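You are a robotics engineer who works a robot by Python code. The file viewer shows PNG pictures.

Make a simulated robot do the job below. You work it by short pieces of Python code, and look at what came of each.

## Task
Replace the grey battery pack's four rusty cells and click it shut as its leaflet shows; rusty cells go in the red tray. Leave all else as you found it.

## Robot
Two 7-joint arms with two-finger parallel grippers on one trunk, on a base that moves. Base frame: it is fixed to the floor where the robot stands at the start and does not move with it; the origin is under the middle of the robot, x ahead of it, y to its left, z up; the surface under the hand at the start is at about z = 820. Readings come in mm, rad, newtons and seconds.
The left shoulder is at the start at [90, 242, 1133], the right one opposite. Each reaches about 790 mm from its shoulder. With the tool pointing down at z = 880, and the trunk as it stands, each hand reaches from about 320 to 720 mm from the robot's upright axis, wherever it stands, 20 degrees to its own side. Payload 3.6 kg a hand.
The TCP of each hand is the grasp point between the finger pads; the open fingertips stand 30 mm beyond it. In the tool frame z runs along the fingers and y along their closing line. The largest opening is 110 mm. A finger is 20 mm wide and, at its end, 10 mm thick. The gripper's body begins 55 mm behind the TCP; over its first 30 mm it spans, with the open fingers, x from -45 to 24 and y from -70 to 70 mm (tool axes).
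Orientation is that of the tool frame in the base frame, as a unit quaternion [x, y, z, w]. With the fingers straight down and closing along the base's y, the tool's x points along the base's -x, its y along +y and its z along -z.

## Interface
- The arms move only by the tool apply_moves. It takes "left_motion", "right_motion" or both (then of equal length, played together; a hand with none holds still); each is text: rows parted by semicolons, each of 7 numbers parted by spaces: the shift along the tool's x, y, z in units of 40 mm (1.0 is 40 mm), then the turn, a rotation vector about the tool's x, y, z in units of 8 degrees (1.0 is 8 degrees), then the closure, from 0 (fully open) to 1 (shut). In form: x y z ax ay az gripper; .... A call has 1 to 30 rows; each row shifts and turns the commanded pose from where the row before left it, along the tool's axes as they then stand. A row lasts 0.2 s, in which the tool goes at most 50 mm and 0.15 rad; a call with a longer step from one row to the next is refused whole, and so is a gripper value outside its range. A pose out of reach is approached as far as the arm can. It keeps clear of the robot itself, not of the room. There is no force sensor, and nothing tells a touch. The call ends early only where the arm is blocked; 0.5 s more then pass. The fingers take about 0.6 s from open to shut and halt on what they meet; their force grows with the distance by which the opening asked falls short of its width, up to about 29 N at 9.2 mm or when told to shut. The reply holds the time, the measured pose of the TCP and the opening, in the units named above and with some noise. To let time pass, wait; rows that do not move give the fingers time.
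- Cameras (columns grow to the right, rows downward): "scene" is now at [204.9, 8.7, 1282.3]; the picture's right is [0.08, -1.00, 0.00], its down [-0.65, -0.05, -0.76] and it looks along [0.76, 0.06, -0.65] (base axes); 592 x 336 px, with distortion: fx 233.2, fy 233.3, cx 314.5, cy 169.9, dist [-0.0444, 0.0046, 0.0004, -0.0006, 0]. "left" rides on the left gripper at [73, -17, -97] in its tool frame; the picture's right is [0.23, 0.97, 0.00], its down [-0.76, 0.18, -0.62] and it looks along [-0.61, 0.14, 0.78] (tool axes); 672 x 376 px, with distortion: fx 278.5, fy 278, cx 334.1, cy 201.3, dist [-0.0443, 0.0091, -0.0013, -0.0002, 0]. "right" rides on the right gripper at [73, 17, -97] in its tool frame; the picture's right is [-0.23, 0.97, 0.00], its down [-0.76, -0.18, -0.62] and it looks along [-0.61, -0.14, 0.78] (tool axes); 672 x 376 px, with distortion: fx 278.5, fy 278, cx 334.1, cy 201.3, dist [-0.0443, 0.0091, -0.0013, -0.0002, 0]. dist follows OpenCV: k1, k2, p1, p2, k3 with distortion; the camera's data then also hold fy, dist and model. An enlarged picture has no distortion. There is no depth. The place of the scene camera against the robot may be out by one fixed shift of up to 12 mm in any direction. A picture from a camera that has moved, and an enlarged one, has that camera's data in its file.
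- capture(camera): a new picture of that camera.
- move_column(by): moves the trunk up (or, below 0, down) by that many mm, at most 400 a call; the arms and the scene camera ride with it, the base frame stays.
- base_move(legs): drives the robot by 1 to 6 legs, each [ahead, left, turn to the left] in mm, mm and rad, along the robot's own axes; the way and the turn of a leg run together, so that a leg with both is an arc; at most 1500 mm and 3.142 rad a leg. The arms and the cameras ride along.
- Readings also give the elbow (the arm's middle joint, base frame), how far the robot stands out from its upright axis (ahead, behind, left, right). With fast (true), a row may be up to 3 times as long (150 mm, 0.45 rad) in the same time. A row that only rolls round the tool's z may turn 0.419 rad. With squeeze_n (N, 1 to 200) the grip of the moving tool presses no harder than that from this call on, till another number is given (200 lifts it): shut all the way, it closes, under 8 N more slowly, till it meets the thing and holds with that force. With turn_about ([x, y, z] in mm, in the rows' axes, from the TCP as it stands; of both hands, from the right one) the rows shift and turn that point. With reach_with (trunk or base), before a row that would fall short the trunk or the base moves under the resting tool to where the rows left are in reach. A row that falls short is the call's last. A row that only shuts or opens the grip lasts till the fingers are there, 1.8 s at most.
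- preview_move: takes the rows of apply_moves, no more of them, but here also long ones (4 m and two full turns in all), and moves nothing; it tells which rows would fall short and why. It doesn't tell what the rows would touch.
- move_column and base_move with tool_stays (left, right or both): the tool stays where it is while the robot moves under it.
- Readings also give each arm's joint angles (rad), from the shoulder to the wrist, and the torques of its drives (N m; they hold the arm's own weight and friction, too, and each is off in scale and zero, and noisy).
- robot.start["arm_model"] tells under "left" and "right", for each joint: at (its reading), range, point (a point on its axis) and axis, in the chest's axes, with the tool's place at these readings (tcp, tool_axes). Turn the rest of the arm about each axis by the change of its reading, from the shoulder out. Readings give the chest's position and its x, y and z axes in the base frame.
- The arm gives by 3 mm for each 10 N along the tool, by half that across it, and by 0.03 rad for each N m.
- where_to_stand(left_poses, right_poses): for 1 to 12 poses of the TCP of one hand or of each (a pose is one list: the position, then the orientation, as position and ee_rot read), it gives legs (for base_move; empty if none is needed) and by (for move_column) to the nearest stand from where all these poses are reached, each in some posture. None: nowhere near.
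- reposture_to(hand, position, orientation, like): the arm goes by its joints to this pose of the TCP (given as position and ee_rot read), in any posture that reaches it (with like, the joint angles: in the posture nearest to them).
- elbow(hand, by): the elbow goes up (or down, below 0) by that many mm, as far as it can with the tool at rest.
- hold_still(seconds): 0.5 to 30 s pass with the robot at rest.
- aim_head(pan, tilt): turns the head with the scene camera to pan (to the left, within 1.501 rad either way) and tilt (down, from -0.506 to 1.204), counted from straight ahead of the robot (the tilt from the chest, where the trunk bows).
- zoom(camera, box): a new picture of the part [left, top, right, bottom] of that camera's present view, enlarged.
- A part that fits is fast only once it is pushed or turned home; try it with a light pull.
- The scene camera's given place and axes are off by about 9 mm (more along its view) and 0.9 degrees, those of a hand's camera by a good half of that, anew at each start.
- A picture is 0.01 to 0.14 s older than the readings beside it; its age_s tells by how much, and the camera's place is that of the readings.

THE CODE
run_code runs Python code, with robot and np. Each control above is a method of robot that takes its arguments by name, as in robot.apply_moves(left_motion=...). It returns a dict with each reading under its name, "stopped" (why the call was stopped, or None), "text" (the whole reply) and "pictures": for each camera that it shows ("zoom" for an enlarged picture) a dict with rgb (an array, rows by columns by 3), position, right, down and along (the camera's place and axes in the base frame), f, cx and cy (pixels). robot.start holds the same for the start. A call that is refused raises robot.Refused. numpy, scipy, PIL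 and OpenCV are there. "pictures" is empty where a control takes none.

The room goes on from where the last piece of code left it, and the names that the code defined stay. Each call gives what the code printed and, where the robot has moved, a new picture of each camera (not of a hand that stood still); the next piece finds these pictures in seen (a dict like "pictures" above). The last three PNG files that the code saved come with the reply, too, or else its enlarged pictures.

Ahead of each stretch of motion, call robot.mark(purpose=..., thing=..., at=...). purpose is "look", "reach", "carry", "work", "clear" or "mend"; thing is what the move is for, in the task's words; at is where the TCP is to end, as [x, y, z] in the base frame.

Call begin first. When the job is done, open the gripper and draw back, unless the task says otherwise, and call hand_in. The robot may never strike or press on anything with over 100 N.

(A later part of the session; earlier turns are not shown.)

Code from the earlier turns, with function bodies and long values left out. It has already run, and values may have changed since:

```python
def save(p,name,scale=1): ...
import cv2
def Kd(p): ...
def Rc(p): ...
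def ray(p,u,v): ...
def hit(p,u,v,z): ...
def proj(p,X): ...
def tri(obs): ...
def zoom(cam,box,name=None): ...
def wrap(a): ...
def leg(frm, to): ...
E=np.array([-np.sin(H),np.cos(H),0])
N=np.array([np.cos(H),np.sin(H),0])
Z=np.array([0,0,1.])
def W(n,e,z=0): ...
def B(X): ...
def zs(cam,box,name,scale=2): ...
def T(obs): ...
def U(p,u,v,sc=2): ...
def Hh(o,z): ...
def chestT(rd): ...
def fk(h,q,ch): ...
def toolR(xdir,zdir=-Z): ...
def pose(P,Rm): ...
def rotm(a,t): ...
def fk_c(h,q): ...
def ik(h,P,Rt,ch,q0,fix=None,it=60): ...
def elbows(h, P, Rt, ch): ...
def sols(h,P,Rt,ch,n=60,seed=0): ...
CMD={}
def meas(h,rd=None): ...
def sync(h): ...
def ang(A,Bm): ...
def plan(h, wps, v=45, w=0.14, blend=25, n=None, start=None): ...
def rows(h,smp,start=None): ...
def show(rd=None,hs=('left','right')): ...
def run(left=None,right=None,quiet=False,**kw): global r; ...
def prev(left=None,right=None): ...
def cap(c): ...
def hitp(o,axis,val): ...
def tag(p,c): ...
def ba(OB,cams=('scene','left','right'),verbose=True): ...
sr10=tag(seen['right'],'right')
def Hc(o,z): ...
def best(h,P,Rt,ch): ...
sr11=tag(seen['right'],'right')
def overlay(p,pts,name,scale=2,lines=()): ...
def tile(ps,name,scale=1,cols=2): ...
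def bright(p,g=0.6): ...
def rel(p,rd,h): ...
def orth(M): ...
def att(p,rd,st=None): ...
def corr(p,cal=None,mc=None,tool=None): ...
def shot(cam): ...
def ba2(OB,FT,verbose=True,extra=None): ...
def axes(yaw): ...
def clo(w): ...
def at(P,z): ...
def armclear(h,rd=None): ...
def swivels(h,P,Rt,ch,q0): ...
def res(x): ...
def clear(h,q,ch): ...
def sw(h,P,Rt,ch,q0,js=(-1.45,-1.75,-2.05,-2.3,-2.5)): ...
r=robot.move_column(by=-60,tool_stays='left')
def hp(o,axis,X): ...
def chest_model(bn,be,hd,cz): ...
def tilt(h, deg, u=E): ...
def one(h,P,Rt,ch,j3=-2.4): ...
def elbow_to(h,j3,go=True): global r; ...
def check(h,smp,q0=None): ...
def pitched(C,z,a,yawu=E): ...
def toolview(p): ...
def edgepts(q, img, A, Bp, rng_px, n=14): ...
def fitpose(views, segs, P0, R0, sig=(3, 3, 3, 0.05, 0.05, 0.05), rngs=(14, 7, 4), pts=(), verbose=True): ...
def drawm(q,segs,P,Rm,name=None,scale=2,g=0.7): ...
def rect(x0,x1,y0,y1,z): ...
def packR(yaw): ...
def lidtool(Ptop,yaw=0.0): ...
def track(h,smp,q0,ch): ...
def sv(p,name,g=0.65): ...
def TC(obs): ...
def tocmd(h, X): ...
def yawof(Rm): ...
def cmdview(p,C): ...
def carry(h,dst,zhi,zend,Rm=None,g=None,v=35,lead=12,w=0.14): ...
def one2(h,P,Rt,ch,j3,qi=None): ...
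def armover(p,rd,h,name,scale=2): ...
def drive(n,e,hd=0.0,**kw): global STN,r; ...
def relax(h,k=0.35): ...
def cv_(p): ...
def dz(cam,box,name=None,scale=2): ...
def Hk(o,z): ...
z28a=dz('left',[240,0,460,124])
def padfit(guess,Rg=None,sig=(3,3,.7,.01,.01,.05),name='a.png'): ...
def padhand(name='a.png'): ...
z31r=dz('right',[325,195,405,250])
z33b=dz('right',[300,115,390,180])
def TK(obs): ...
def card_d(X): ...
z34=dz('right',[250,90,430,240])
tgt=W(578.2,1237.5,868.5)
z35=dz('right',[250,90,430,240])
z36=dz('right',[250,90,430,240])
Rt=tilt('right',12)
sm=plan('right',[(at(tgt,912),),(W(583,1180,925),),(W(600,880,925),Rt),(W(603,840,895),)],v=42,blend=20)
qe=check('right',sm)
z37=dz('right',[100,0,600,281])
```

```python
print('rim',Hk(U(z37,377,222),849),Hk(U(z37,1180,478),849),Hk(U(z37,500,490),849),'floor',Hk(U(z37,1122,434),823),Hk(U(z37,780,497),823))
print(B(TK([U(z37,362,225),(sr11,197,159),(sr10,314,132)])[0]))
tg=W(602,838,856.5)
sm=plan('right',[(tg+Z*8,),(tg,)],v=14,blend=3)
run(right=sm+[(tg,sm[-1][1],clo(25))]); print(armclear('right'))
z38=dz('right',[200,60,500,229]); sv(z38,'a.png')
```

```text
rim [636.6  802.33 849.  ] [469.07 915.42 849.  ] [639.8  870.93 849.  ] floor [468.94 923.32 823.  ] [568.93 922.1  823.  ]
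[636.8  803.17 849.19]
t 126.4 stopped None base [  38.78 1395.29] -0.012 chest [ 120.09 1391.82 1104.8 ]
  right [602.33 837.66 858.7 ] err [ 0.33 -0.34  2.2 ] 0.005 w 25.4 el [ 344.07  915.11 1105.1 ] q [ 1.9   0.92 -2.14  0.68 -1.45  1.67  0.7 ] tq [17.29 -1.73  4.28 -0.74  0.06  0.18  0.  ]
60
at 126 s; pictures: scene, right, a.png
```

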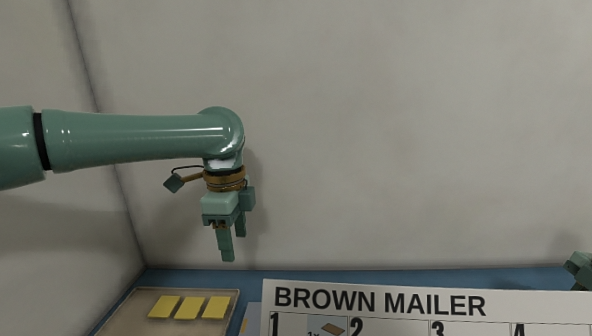

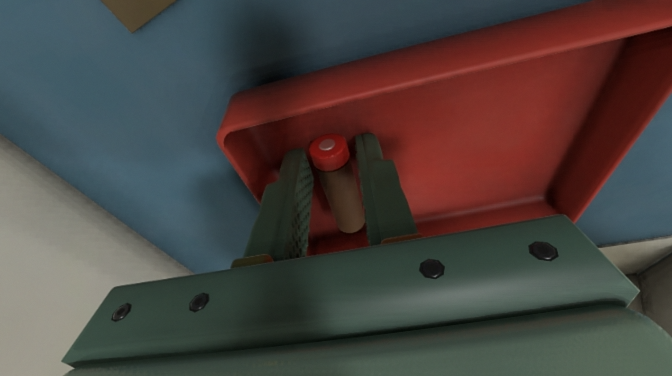

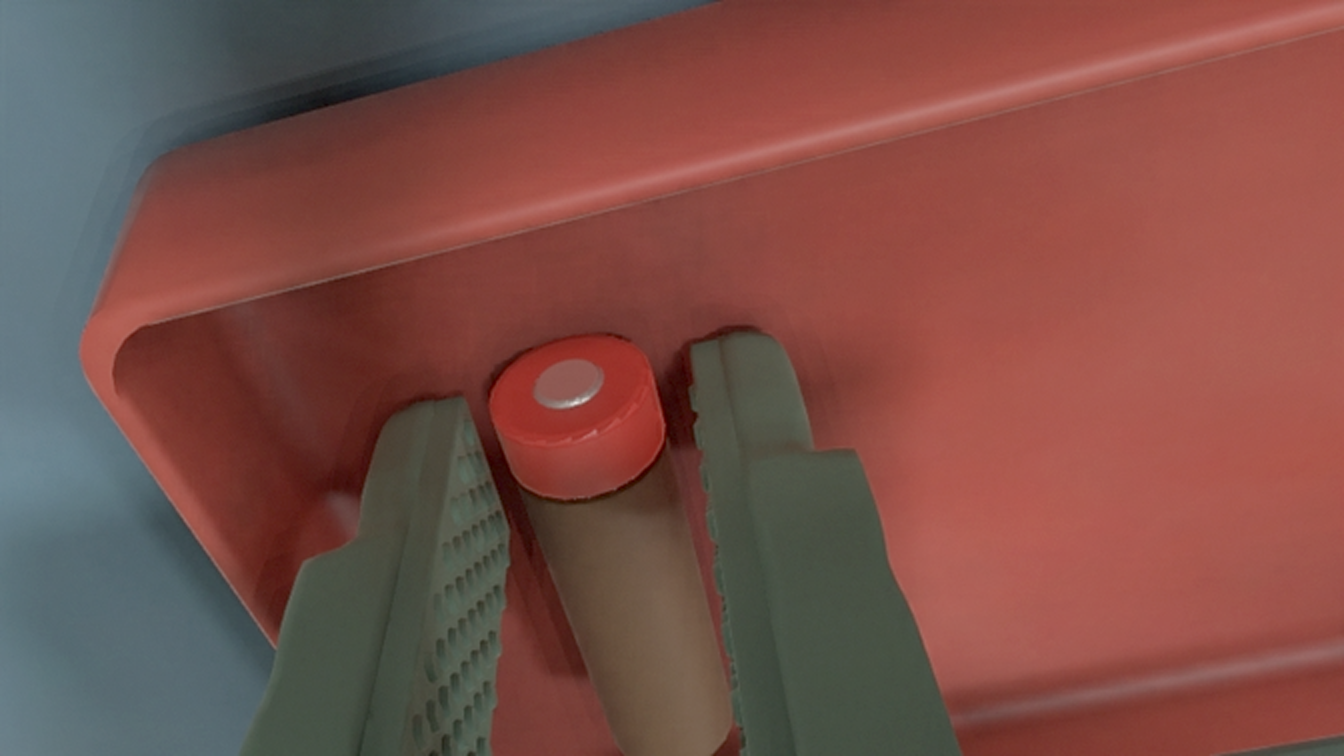

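```python
Rg=tilt('right',-13.5); ax=np.cos(np.radians(13.5))*E-np.sin(np.radians(13.5))*Z
nub=W(611.4,1225.2,847.7); gp=nub+ax*8-Rg[:,2]*28; hv=gp-Rg[:,2]*24
sm=plan('right',[(tg-Rt[:,2]*30,),(W(602,870,925),),(W(608,1190,925),Rg,clo(23)),(hv,)],v=44,blend=22); qe=check('right',sm); prev(right=sm)
check('right',plan('right',[(gp,)],v=10,start=sm[-1][:2]),qe)
robot.mark(purpose="mend", thing="good cell, right back", at=list(gp))
run(right=sm); relax('right'); print(armclear('right'))
z39=dz('right',[250,90,430,240]); sv(z39,'a.png')
```

```text
right rows 12 min card gap 40 at row 11 max elbow e 1083 end elbow [ 432.44 1082.55 1172.62] end q [ 2.1   0.28 -2.1   1.4  -1.83  1.67  2.06] min lim 0.39
every row is in reach
right rows 3 min card gap 27 at row 2 max elbow e 1081 end elbow [ 434.86 1079.53 1159.04] end q [ 2.05  0.29 -2.11  1.4  -1.85  1.63  2.08] min lim 0.45
t 129.3 stopped None base [  38.69 1395.34] -0.012 chest [ 120.04 1391.96 1104.9 ]
  right [ 610.91 1244.68  897.9 ] err [-0.49 -0.44  1.5 ] 0.006 w 23.4 el [ 434.18 1076.48 1170.6 ] q [ 2.08  0.3  -2.06  1.42 -1.89  1.72  2.05] tq [18.72 -0.5   6.55 -0.15 -0.25  0.11 -0.01]
35
at 129 s; pictures: scene, right, a.png
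```

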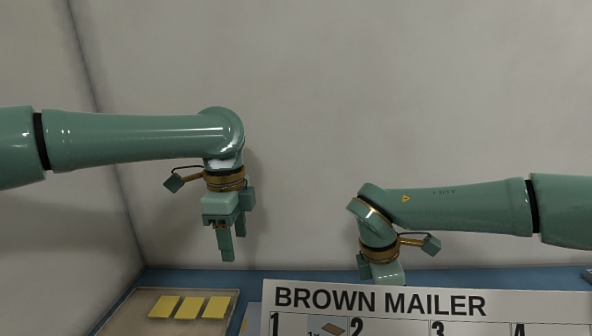

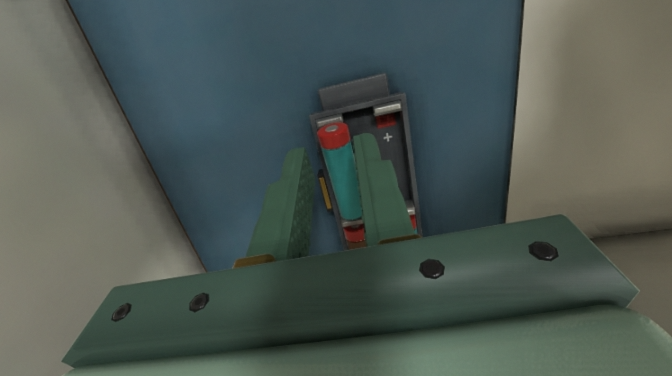

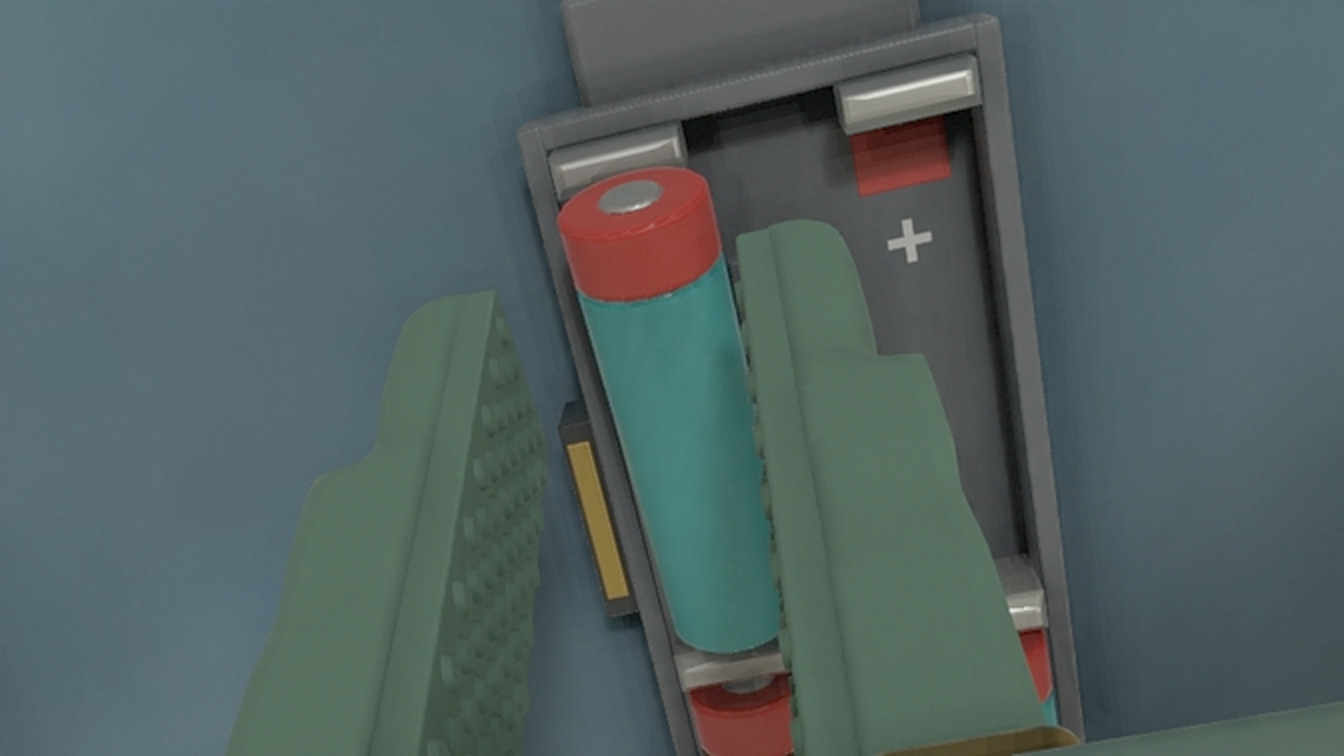

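```python
for z_ in (846,848): print('nub',Hk(U(z39,630,196),z_))
for z_ in (831,832.5): print('rim',Hk(U(z39,516,133),z_),Hk(U(z39,1001,22),z_))
print('plus',Hk(U(z39,910,241),822),'red',Hk(U(z39,861,195),822),Hk(U(z39,950,177),822))
print(B(TK([U(z39,630,196),U(z34,328,233),U(z33b,444,343),U(z31r,486,617)])[0]))
```

```text
nub [ 610.55 1226.18  846.  ]
nub [ 610.35 1225.86  848.  ]
rim [ 624.02 1218.09  831.  ] [ 564.73 1218.51  831.  ]
rim [ 623.77 1217.94  832.5 ] [ 564.98 1218.35  832.5 ]
plus [ 578.05 1243.77  822.  ] red [ 583.37 1236.47  822.  ] [ 571.82 1236.69  822.  ]
[ 611.58 1225.54  846.68]
at 129 s; pictures: none, as the robot has not moved
```

```python
nub=W(610.6,1226.0,846.7); gp=nub+ax*8-Rg[:,2]*28
sm=plan('right',[(gp-Rg[:,2]*12,Rg),(gp,)],v=10,blend=5)
run(right=sm+[(gp,Rg,1.0)],squeeze_n=25); print(armclear('right'))
z40=dz('right',[250,90,430,240])
hv=W(577.4,1226.3+8,876)
sm=plan('right',[(gp+Z*18,),(W(594,1236,892),tilt('right',-4)),(at(hv,886),toolR(-E)),(hv,)],v=14,w=0.08,blend=8); check('right',sm)
assert 16<r['right_gripper_width']<19
run(right=sm); relax('right')
z41=dz('right',[250,90,430,240]); sv(z40,'a.png'); sv(z41,'b.png')
```

```text
t 130.9 stopped None base [  38.78 1395.29] -0.012 chest [ 120.27 1391.96 1104.8 ]
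  right [ 609.72 1240.37  872.2 ] err [-0.88  0.05  0.14] 0.003 w 17.4 el [ 438.07 1072.81 1157.9 ] q [ 2.03  0.31 -2.07  1.42 -1.92  1.67  2.09] tq [19.67 -0.46  6.55  0.   -0.14  0.25 -0.01]
19
right rows 7 min card gap 8 at row 6 max elbow e 1075 end elbow [ 412.61 1009.29 1140.42] end q [ 1.99  0.54 -1.95  1.65 -1.87  1.53  2.17] min lim 0.5
t 132.8 stopped None base [  38.78 1395.29] -0.012 chest [ 120.31 1392.05 1104.3 ]
  right [ 576.18 1233.05  877.9 ] err [-1.22 -1.25  1.9 ] 0.003 w 17.3 el [ 412.2  1011.34 1149.  ] q [ 2.02  0.54 -1.97  1.66 -1.85  1.51  2.17] tq [17.64 -1.61  7.25  0.49 -0.14  0.03  0.01]
at 133 s; pictures: scene, right, a.png, b.png
```

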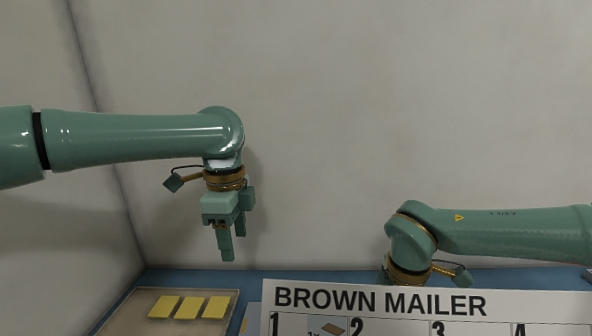

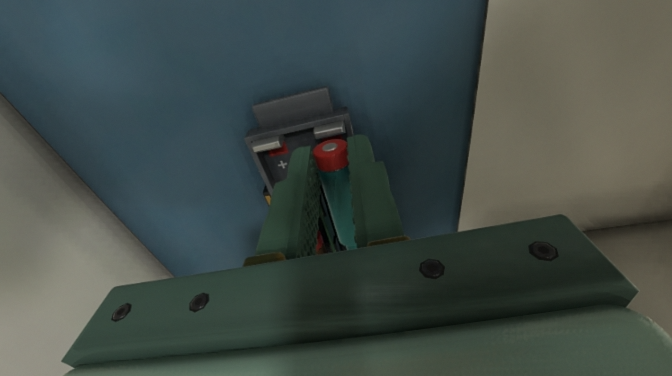

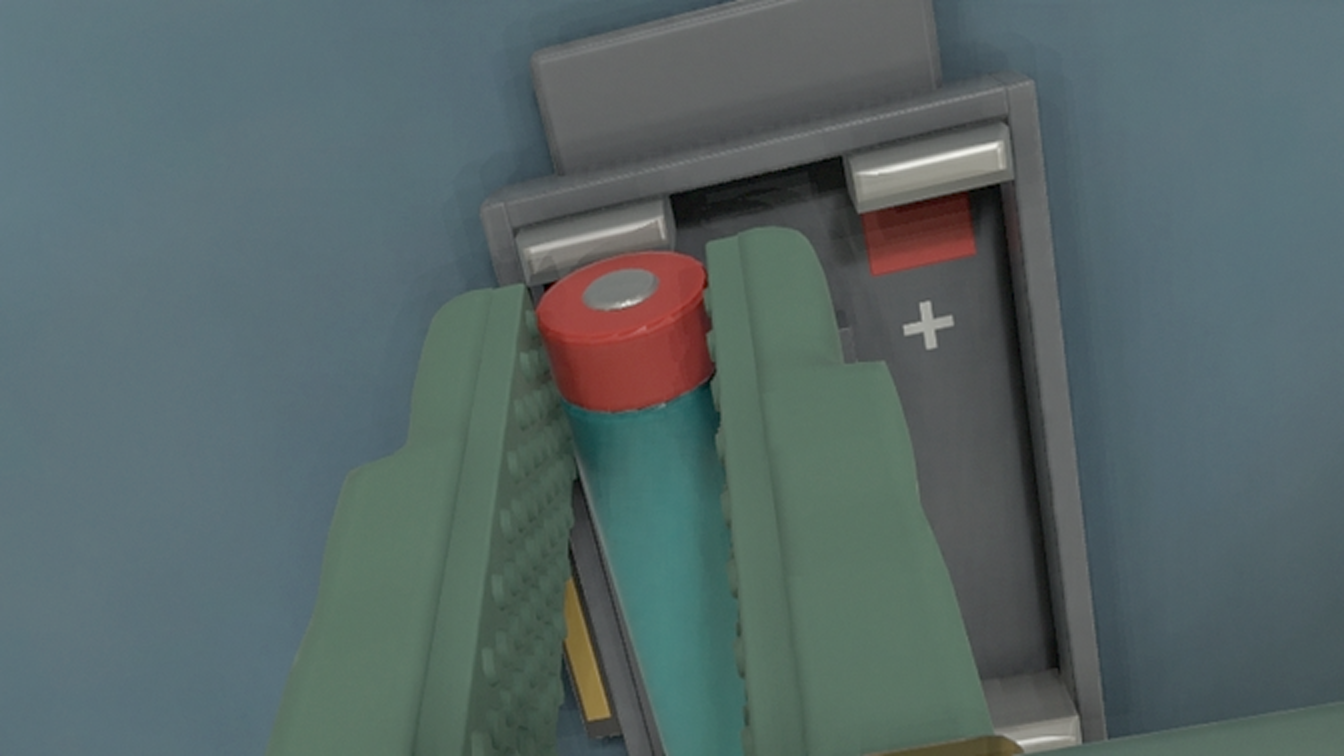

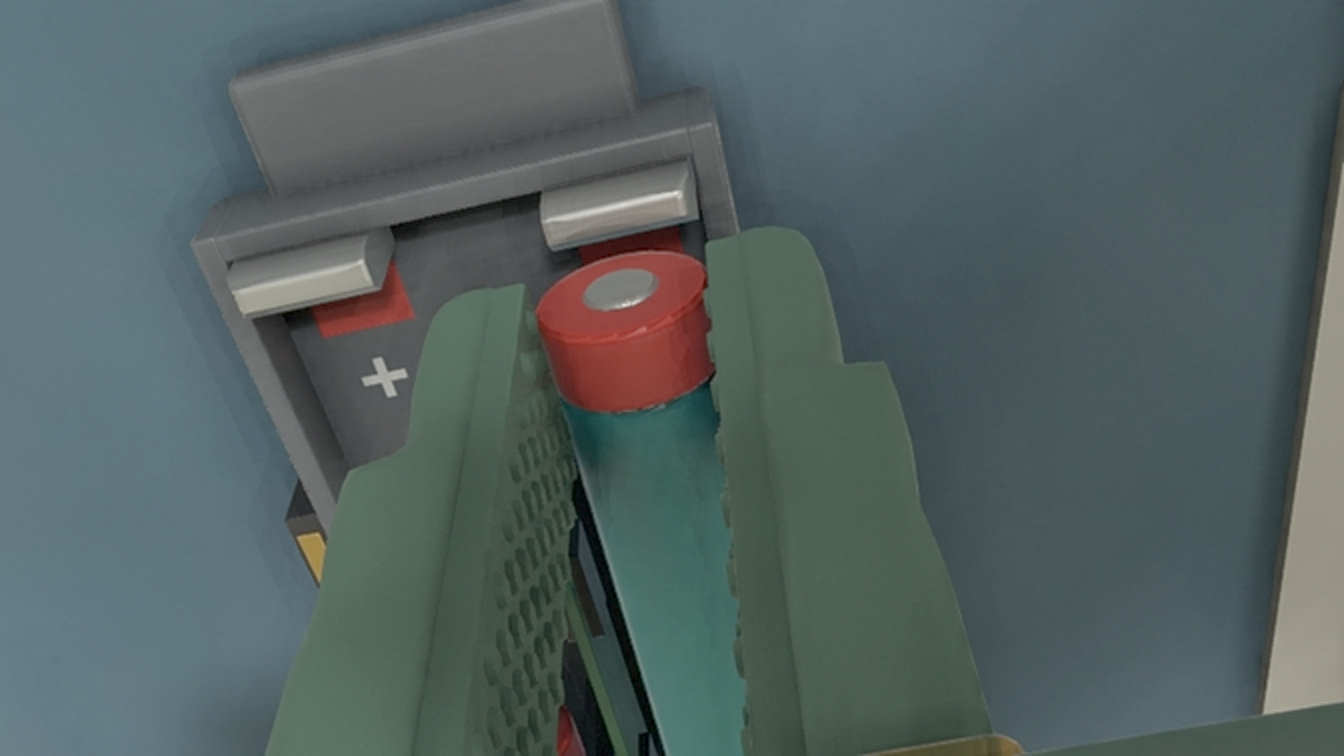

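```python
print('clear',armclear('right'))
elbow_to('right',-2.35)
z42=dz('right',[250,90,430,240])
def Ht(o,z):
    q=toolview(o[0]); return hit(q,o[1],o[2],z)
for z_ in (26,28,30):
    a,b=Ht(U(z41,538,312),z_),Ht(U(z41,708,281),z_); print(z_,'nub',Ht(U(z41,620,288),z_),'dia',np.linalg.norm(a-b))
def corners(p,approx,win=5):
    g=cv2.cvtColor(np.asarray(p['rgb']).astype(np.uint8),cv2.COLOR_RGB2GRAY); return g
sv(z42,'a.png')
```

```text
clear 12
right elbow by 66 [ 2.27  0.39 -2.35  1.66 -1.44  1.17  2.2 ] (np.float64(48.32541808501943), array([ 408.75, 1046.34, 1211.13]))
t 133.9 stopped None base [  38.78 1395.29] -0.012 chest [ 120.05 1391.73 1104.9 ]
  right [ 575.69 1232.95  877.6 ] err [-1.28 -0.91  0.94] 0.004 w 17.3 el [ 410.63 1046.66 1212.5 ] q [ 2.26  0.39 -2.34  1.66 -1.45  1.18  2.2 ] tq [17.61 -1.01  6.42 -1.32 -0.14  0.14 -0.03]
clear 48
26 nub [ 9.04  0.42 26.  ] dia 17.021441833993137
28 nub [ 8.05  0.16 28.  ] dia 17.298275084526203
30 nub [ 7.07 -0.1  30.  ] dia 17.57510833505927
at 134 s; pictures: scene, a.png
```

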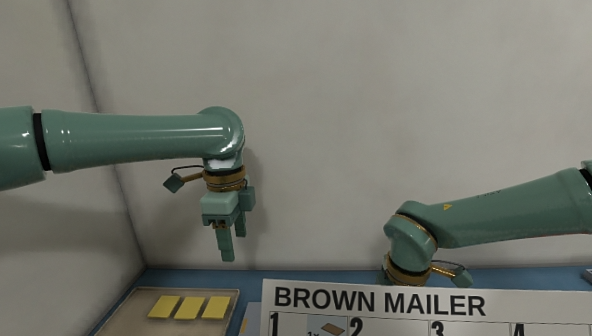

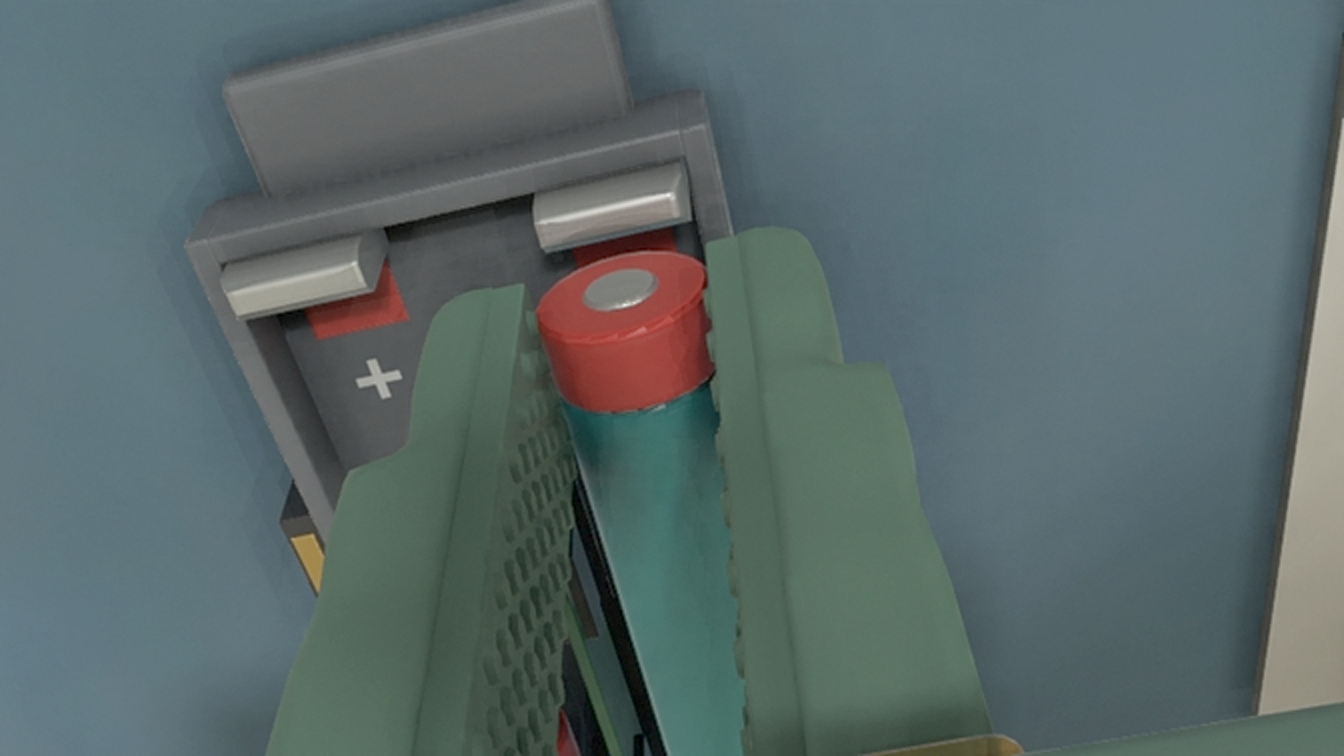

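```python
print('tcp',B(CMD['right'][0]))
for z_ in (831,832.5): print('rim',Hk(U(z42,187,245),z_),Hk(U(z42,709,122),z_))
print('contact top outer',Hk(U(z42,540,224),836),Hk(U(z42,675,198),836),'inner',Hk(U(z42,545,251),836),Hk(U(z42,682,223),836))
print('back contact',Hk(U(z42,228,291),836),Hk(U(z42,357,265),836),Hk(U(z42,238,317),836),Hk(U(z42,366,290),836))
print('plus',Hk(U(z42,379,379),822))
# seated cells seen from the left camera: red end (top of the arc) and far contact
for nm,uv,z_ in [('LF red end top',(580,384),840.4),('LF cap edge top',(590,277),840.4),('MF neg top',(545,478),840.4),('contact top',(522,428),836),('LB red end top',(905,470),840.4),('LB cap edge',(935,370),840.4),('MB neg top',(885,562),840.4),('contactB',(882,513),836)]:
    print(nm,Hk(U(z28a,*uv),z_))
```

```text
tcp [ 576.97 1233.86  876.66]
rim [ 624.47 1218.25  831.  ] [ 565.44 1218.08  831.  ]
rim [ 623.8  1217.68  832.5 ] [ 565.39 1217.51  832.5 ]
contact top outer [ 584.91 1222.82  836.  ] [ 570.37 1223.3   836.  ] inner [ 585.23 1225.92  836.  ] [ 570.25 1226.2   836.  ]
back contact [ 620.2  1222.42  836.  ] [ 605.41 1222.77  836.  ] [ 620.42 1225.62  836.  ] [ 605.51 1225.81  836.  ]
plus [ 612.8  1244.09  822.  ]
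LF red end top [ 582.86 1371.08  840.4 ]
LF cap edge top [ 581.74 1379.51  840.4 ]
MF neg top [ 581.54 1362.59  840.4 ]
contact top [ 578.65 1365.31  836.  ]
LB red end top [ 613.92 1370.99  840.4 ]
LB cap edge [ 613.57 1379.55  840.4 ]
MB neg top [ 614.98 1362.73  840.4 ]
contactB [ 614.2  1365.93  836.  ]
at 134 s; pictures: none, as the robot has not moved
```

```python
tg=W(577.5,1235.5,862.3)
sm=plan('right',[(at(tg,872),toolR(-E)),(tg,)],v=4,blend=2); check('right',sm)
run(right=sm); print(armclear('right'))
z43=dz('right',[250,90,430,240]); sv(z43,'a.png')
```

```text
right rows 5 min card gap 34 at row 4 max elbow e 1044 end elbow [ 415.16 1036.26 1182.46] end q [ 2.16  0.43 -2.24  1.64 -1.58  1.24  2.22] min lim 0.25
t 135.4 stopped None base [  38.69 1395.34] -0.012 chest [ 118.66 1391.85 1108.5 ]
  right [ 578.29 1236.03  863.2 ] err [0.79 0.53 0.9 ] 0.003 w 17.3 el [ 415.07 1038.84 1188.  ] q [ 2.15  0.43 -2.25  1.64 -1.59  1.23  2.23] tq [18.26 -1.66  5.97 -0.03 -0.02  0.09  0.02]
34
at 135 s; pictures: scene, right, a.png
```

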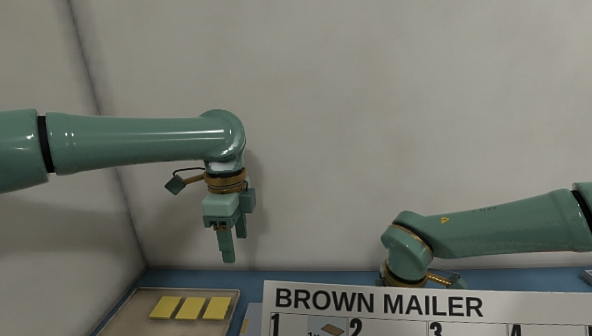

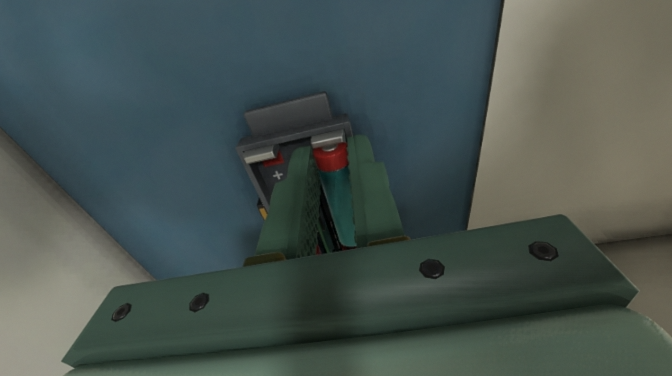

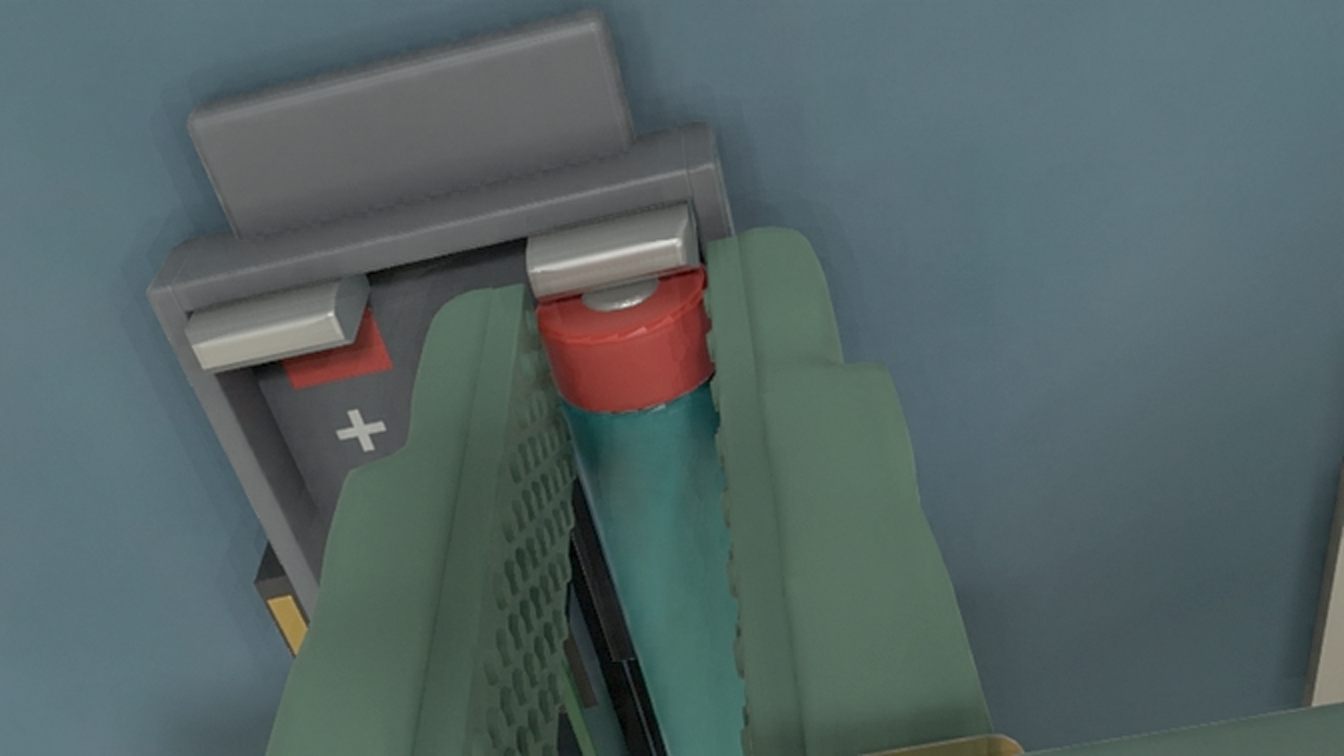

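```python
run(right=[(tg,toolR(-E),clo(23))],quiet=True)
z44=dz('right',[250,90,430,240])
hv=W(577.8,1429.5,888)
sm=plan('right',[(at(tg,885),),(at(tg,905)+E*30,),(hv+Z*15-E*25,),(hv,)],v=36,blend=14); qe=check('right',sm)
check('right',plan('right',[(at(hv,862),)],v=10,start=sm[-1][:2]),qe); prev(right=sm)
tile([bright(z43),bright(z44)],'a.png')
```

```text
right rows 8 min card gap 36 at row 7 max elbow e 1194 end elbow [ 437.36 1194.05 1167.8 ] end q [ 2.06 -0.07 -2.07  1.22 -1.52  1.42  2.29] min lim 0.33
right rows 4 min card gap 15 at row 3 max elbow e 1194 end elbow [ 441.25 1193.78 1146.83] end q [ 1.99 -0.07 -2.06  1.21 -1.59  1.4   2.32] min lim 0.33
every row is in reach
at 136 s; pictures: scene, right, a.png
```

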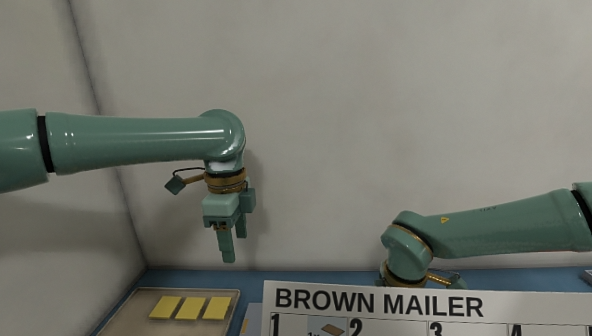

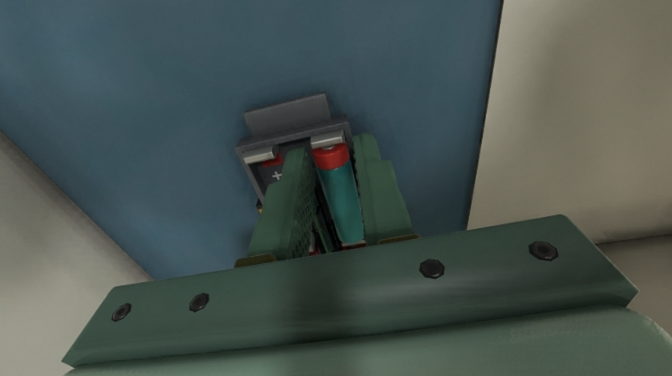

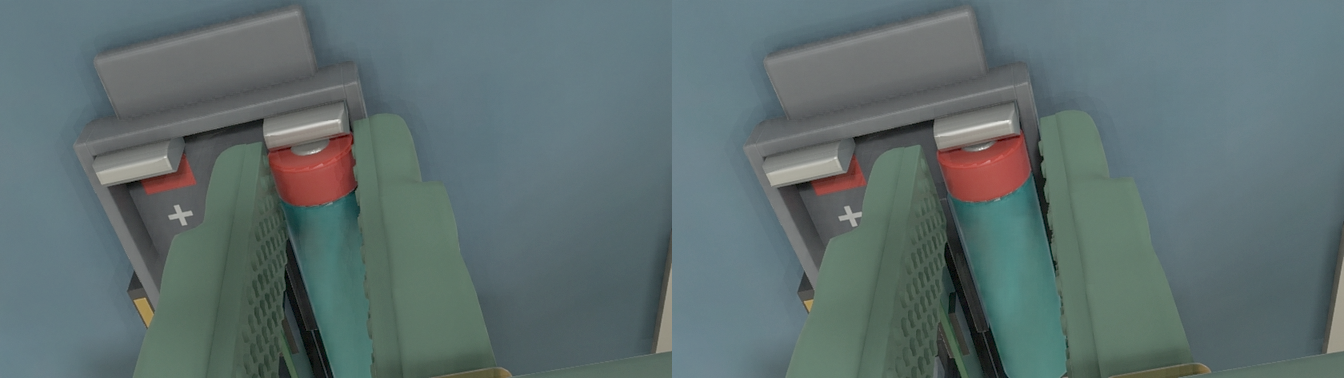

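```python
sl=plan('left',[(W(660,1575,1008),)],v=12); check('left',sl)
robot.mark(purpose="reach", thing="rusty cell, left front", at=list(at(hv,862)))
run(right=sm,left=sl); relax('right'); print(armclear('right'),r['stands out'])
elbow_to('right',-2.4)
z45=dz('right',[250,90,430,240]); sv(z45,'a.png')
```

```text
left rows 5 min card gap 190 at row 0 max elbow e 1735 end elbow [ 419.04 1735.43 1202.44] end q [ 2.19  0.43 -1.97  1.18  2.55 -1.82 -0.34] min lim 0.28
t 138.7 stopped None base [  38.78 1395.29] -0.012 chest [ 118.74 1392.03 1108.4 ]
  left [ 657.93 1574.32 1008.9 ] err [-2.07 -0.68  0.9 ] 0.003 w 61.3 el [ 420.49 1737.69 1214.  ] q [ 2.23  0.43 -2.03  1.21  2.57 -1.77 -0.36] tq [16.6  -0.01  7.05 -1.85  0.03 -0.03 -0.12]
  right [ 576.57 1428.5   887.6 ] err [-1.23 -1.   -0.4 ] 0.004 w 23.0 el [ 437.6 1196.7 1175.5] q [ 2.08 -0.07 -2.09  1.24 -1.5   1.4   2.3 ] tq [18.8   1.19  5.77 -1.18 -0.07  0.09 -0.03]
39 [674.0, 291.0, 426.0, 302.0]
right elbow by 42 [ 2.25 -0.21 -2.4   1.24 -1.02  1.17  2.21] (np.float64(46.69917038741134), array([ 415.2 , 1231.48, 1214.18]))
t 139.8 stopped None base [  38.78 1395.29] -0.012 chest [ 119.68 1392.58 1107.2 ]
  right [ 576.48 1428.55  887.6 ] err [-0.89 -0.6  -0.26] 0.004 w 23.0 el [ 417.53 1227.08 1214.6 ] q [ 2.25 -0.2  -2.38  1.25 -1.04  1.18  2.22] tq [18.42  2.09  4.24 -2.78 -0.15  0.18  0.01]
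clear 47
at 140 s; pictures: scene, right, left, a.png
```

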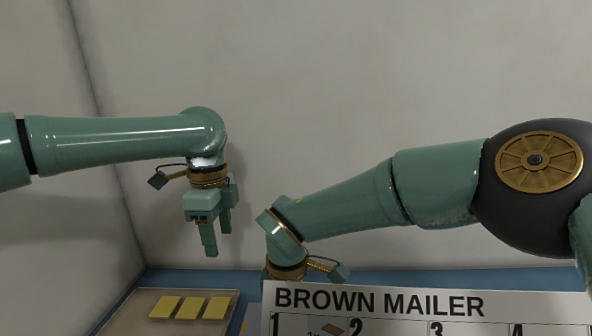

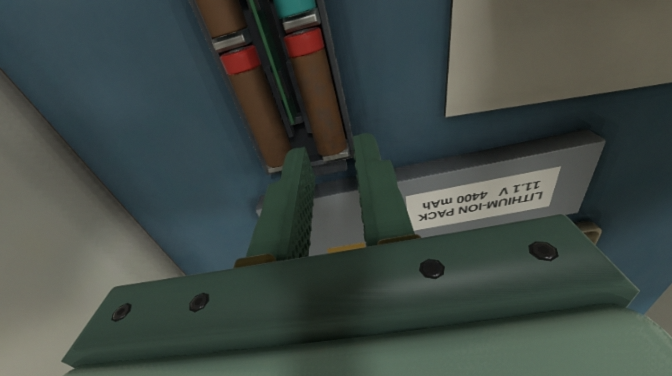

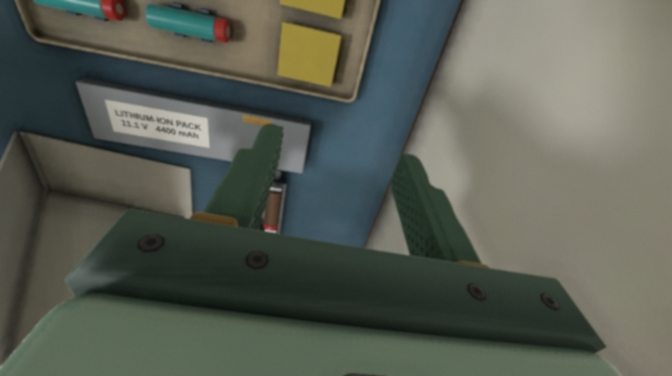

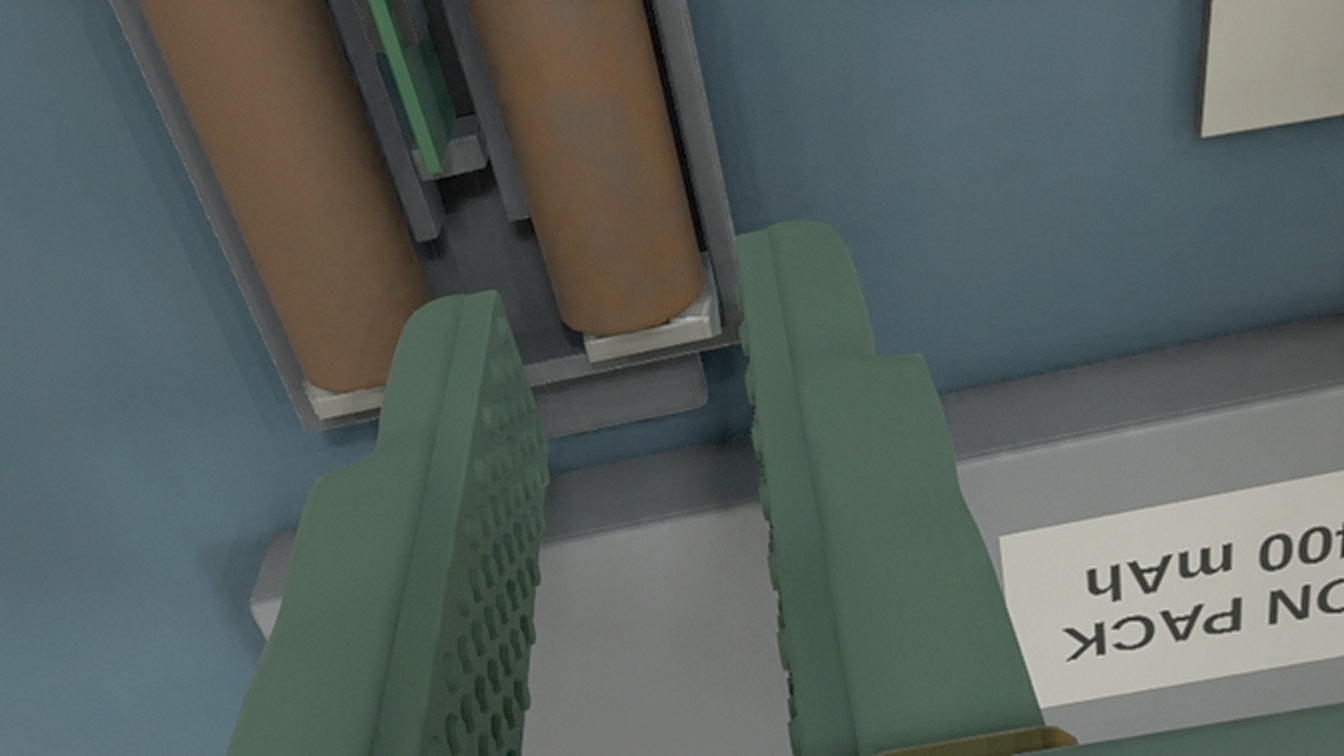

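```python
def cylaxis(q,L1,L2,rad=9.0):
    # axis of a cylinder from its two silhouette lines (pixel pairs); returns point, direction
    ns=[]
    for (a,b),(c,d) in ((L1,L2),(L2,L1)):
        o,w1=ray(q,*a);_,w2=ray(q,*b);_,w3=ray(q,*c); n_=np.cross(w1,w2);n_/=np.linalg.norm(n_)
        ns.append(n_*np.sign(n_@w3))
    dv=np.cross(*ns);dv/=np.linalg.norm(dv)
    return o+np.linalg.solve(np.array([ns[0],ns[1],dv]),[rad,rad,0]),dv,ns,o
def midplane(p,L1,L2,es,z_):
    q=cv_(p); f=lambda L:[U(p,*x)[1:] for x in L]
    X,dv,ns,o=cylaxis(q,f(L1),f(L2)); m=ns[0]-ns[1]; out=[]
    for e_ in es:
        n_=(m@o-(m@E)*e_-m[2]*z_)/(m@N); P_=W(n_,e_,z_); out.append((round(n_,2),'r',round(float((P_-o)@ns[0]),2)))
    return out
print('tcp',B(CMD['right'][0]))
for z_ in (831.5,): print('rim corner',Hk(U(z45,305,431),z_),'front edge',Hk(U(z45,688,0),z_),Hk(U(z45,735,230),z_),'end',Hk(U(z45,738,345),z_),'back edge',Hk(U(z45,110,0),z_))
print('stop',Hk(U(z45,487,167),831.5),Hk(U(z45,424,181),831.5),'pcb end',Hk(U(z45,436,173),838),'rib end',Hk(U(z45,520,221),828),Hk(U(z45,430,239),828))
print('front cell',midplane(z45,[(470,0),(561,318)],[(645,0),(703,275)],(1400,1430),831.5))
print('back cell',midplane(z45,[(141,0),(302,368)],[(326,0),(424,296)],(1400,1430),831.5))
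print('cell end',Hk(U(z45,625,333),840.3),'contact',Hk(U(z45,588,351),836),Hk(U(z45,711,326),836))
```

```text
tcp [ 577.37 1429.15  887.86]
rim corner [ 625.84 1445.39  831.5 ] front edge [ 565.69 1403.87  831.5 ] [ 565.81 1430.84  831.5 ] end [ 568.37 1446.08  831.5 ] back edge [ 625.59 1389.6   831.5 ]
stop [ 592.05 1416.61  831.5 ] [ 599.63 1416.53  831.5 ] pcb end [ 596.41 1413.55  838.  ] rib end [ 590.9 1425.3  828. ] [ 602.19 1425.    828.  ]
front cell [(np.float64(579.16), 'r', 9.04), (np.float64(579.64), 'r', 9.04)]
back cell [(np.float64(612.74), 'r', 9.01), (np.float64(613.32), 'r', 8.64)]
cell end [ 580.55 1436.47  840.3 ] contact [ 586.1 1440.1  836. ] [ 570.83 1440.24  836.  ]
at 140 s; pictures: none, as the robot has not moved
```

```python
tgt=W(579.3,1429.7,861.8)
sm=plan('right',[(at(tgt,876),toolR(-E)),(tgt,)],v=9,blend=4); check('right',sm)
run(right=sm+[(tgt,sm[-1][1],1.0)],squeeze_n=25); print(armclear('right'))
z46=dz('right',[250,50,430,220])
robot.mark(purpose="carry", thing="rusty cell, left front", at=list(W(565,880,860)))
run(right=plan('right',[(at(tgt,868),)],v=3)); print(armclear('right'))
z47=dz('right',[250,50,430,220]); tile([bright(z46),bright(z47)],'a.png')
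```

```text
right rows 4 min card gap 32 at row 3 max elbow e 1224 end elbow [ 433.19 1213.66 1174.27] end q [ 2.11 -0.14 -2.25  1.21 -1.31  1.25  2.29] min lim 0.22
t 141.7 stopped None base [  38.69 1395.34] -0.012 chest [ 120.43 1393.44 1108.1 ]
  right [ 579.04 1431.09  862.4 ] err [-0.26  1.39  0.6 ] 0.006 w 17.2 el [ 428.89 1227.13 1187.6 ] q [ 2.15 -0.18 -2.32  1.21 -1.19  1.2   2.27] tq [16.8   1.78  2.96 -2.18 -0.38  0.13 -0.01]
35
t 142.8 stopped None base [  38.78 1395.29] -0.012 chest [ 120.75 1392.5  1105.8 ]
  right [ 577.48 1430.84  868.2 ] err [-1.82  1.14  0.2 ] 0.005 w 17.2 el [ 433.3 1214.  1184.5] q [ 2.13 -0.15 -2.26  1.22 -1.28  1.25  2.28] tq [19.2   0.62  4.9  -1.69 -0.07  0.04  0.02]
36
at 143 s; pictures: scene, right, a.png
```

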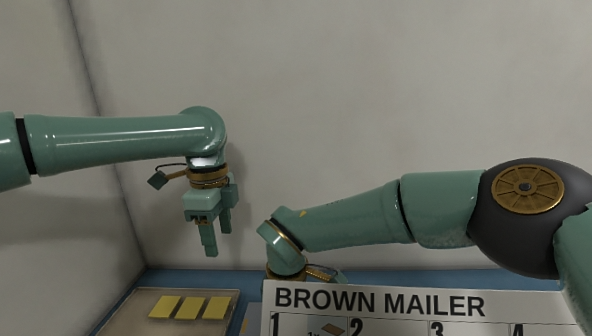

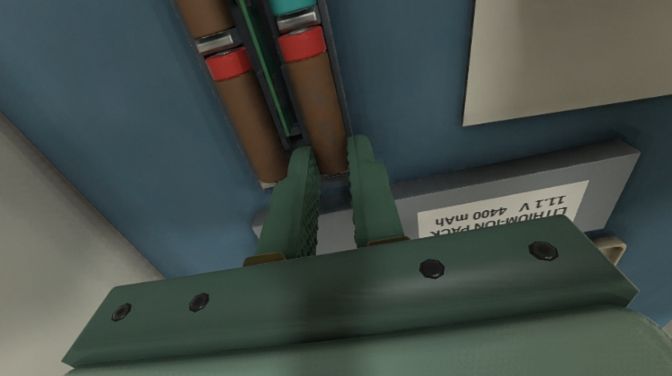

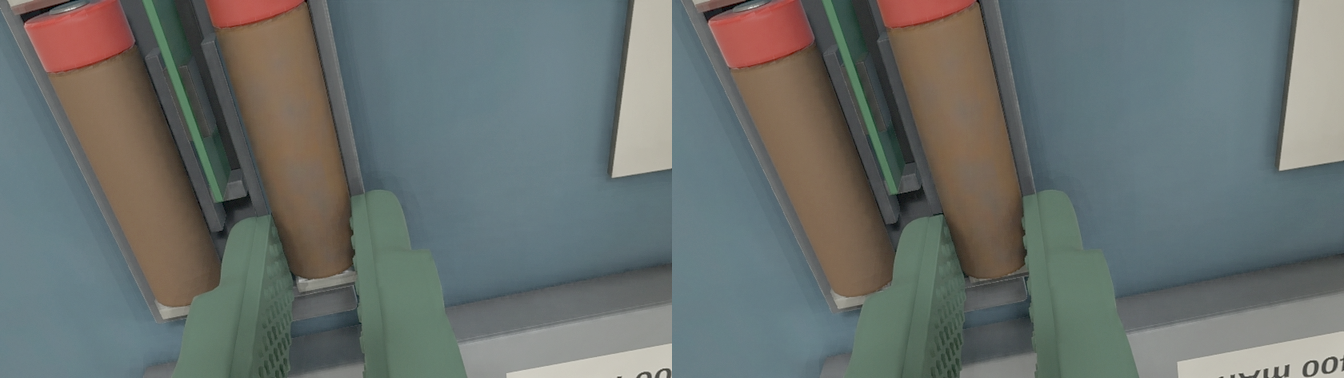

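```python
run(right=plan('right',[(at(tgt,890),)],v=10),quiet=True); z48=dz('right',[250,0,430,200])
assert 16.3<r['right_gripper_width']<18.5
tg=W(566,888,863)
sm=plan('right',[(at(tgt,908),),(at(tgt,922)-E*50,),(W(572,930,922),),(at(tg,900),),(at(tg,876),)],v=42,blend=18); qe=check('right',sm)
tile([bright(z47),bright(z48)],'a.png'); print(r['right_gripper_width'])
```

```text
right rows 16 min card gap 46 at row 9 max elbow e 1200 end elbow [ 285.9   878.2  1135.27] end q [ 2.16  1.12 -2.22  1.35 -1.8   1.54  1.26] min lim 0.26
17.2
at 144 s; pictures: scene, right, a.png
```

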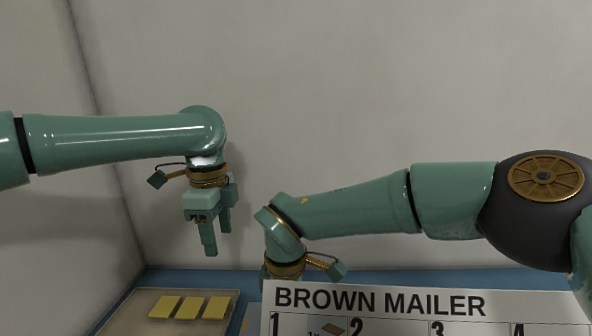

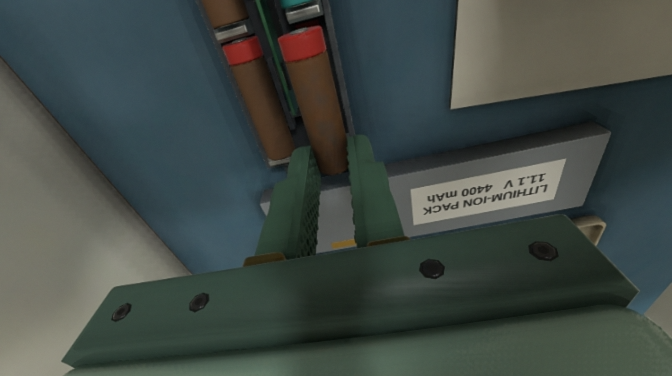

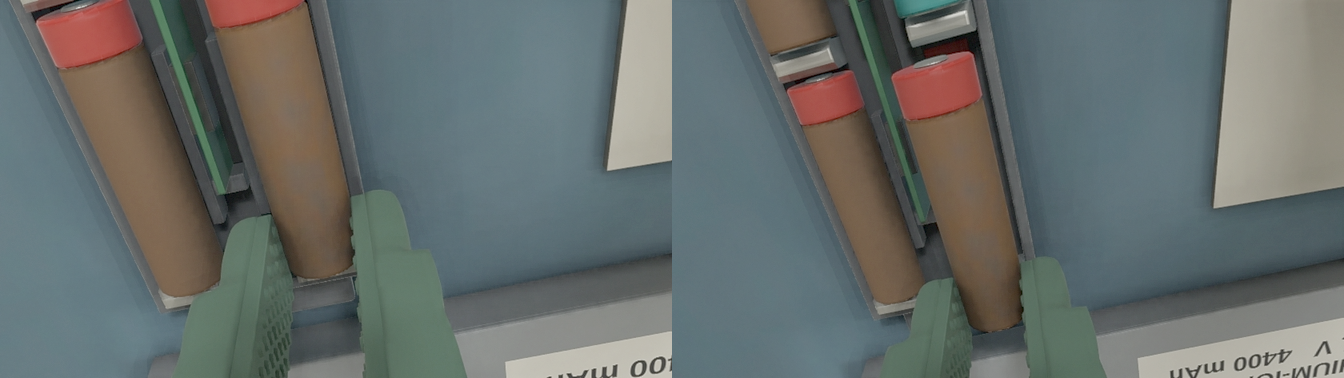

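```python
run(right=sm); relax('right'); print(armclear('right'))
z49=dz('right',[130,0,580,253]); sv(z49,'a.png')
```

```text
t 147.4 stopped None base [  38.78 1395.29] -0.012 chest [ 122.82 1391.72 1104.3 ]
  right [565.48 889.16 877.  ] err [-0.52  1.16  1.  ] 0.004 w 17.2 el [ 284.08  874.49 1134.5 ] q [ 2.13  1.14 -2.15  1.37 -1.85  1.58  1.25] tq [15.03 -4.11  7.07  0.62 -0.11  0.    0.  ]
79
at 147 s; pictures: scene, right, a.png
```

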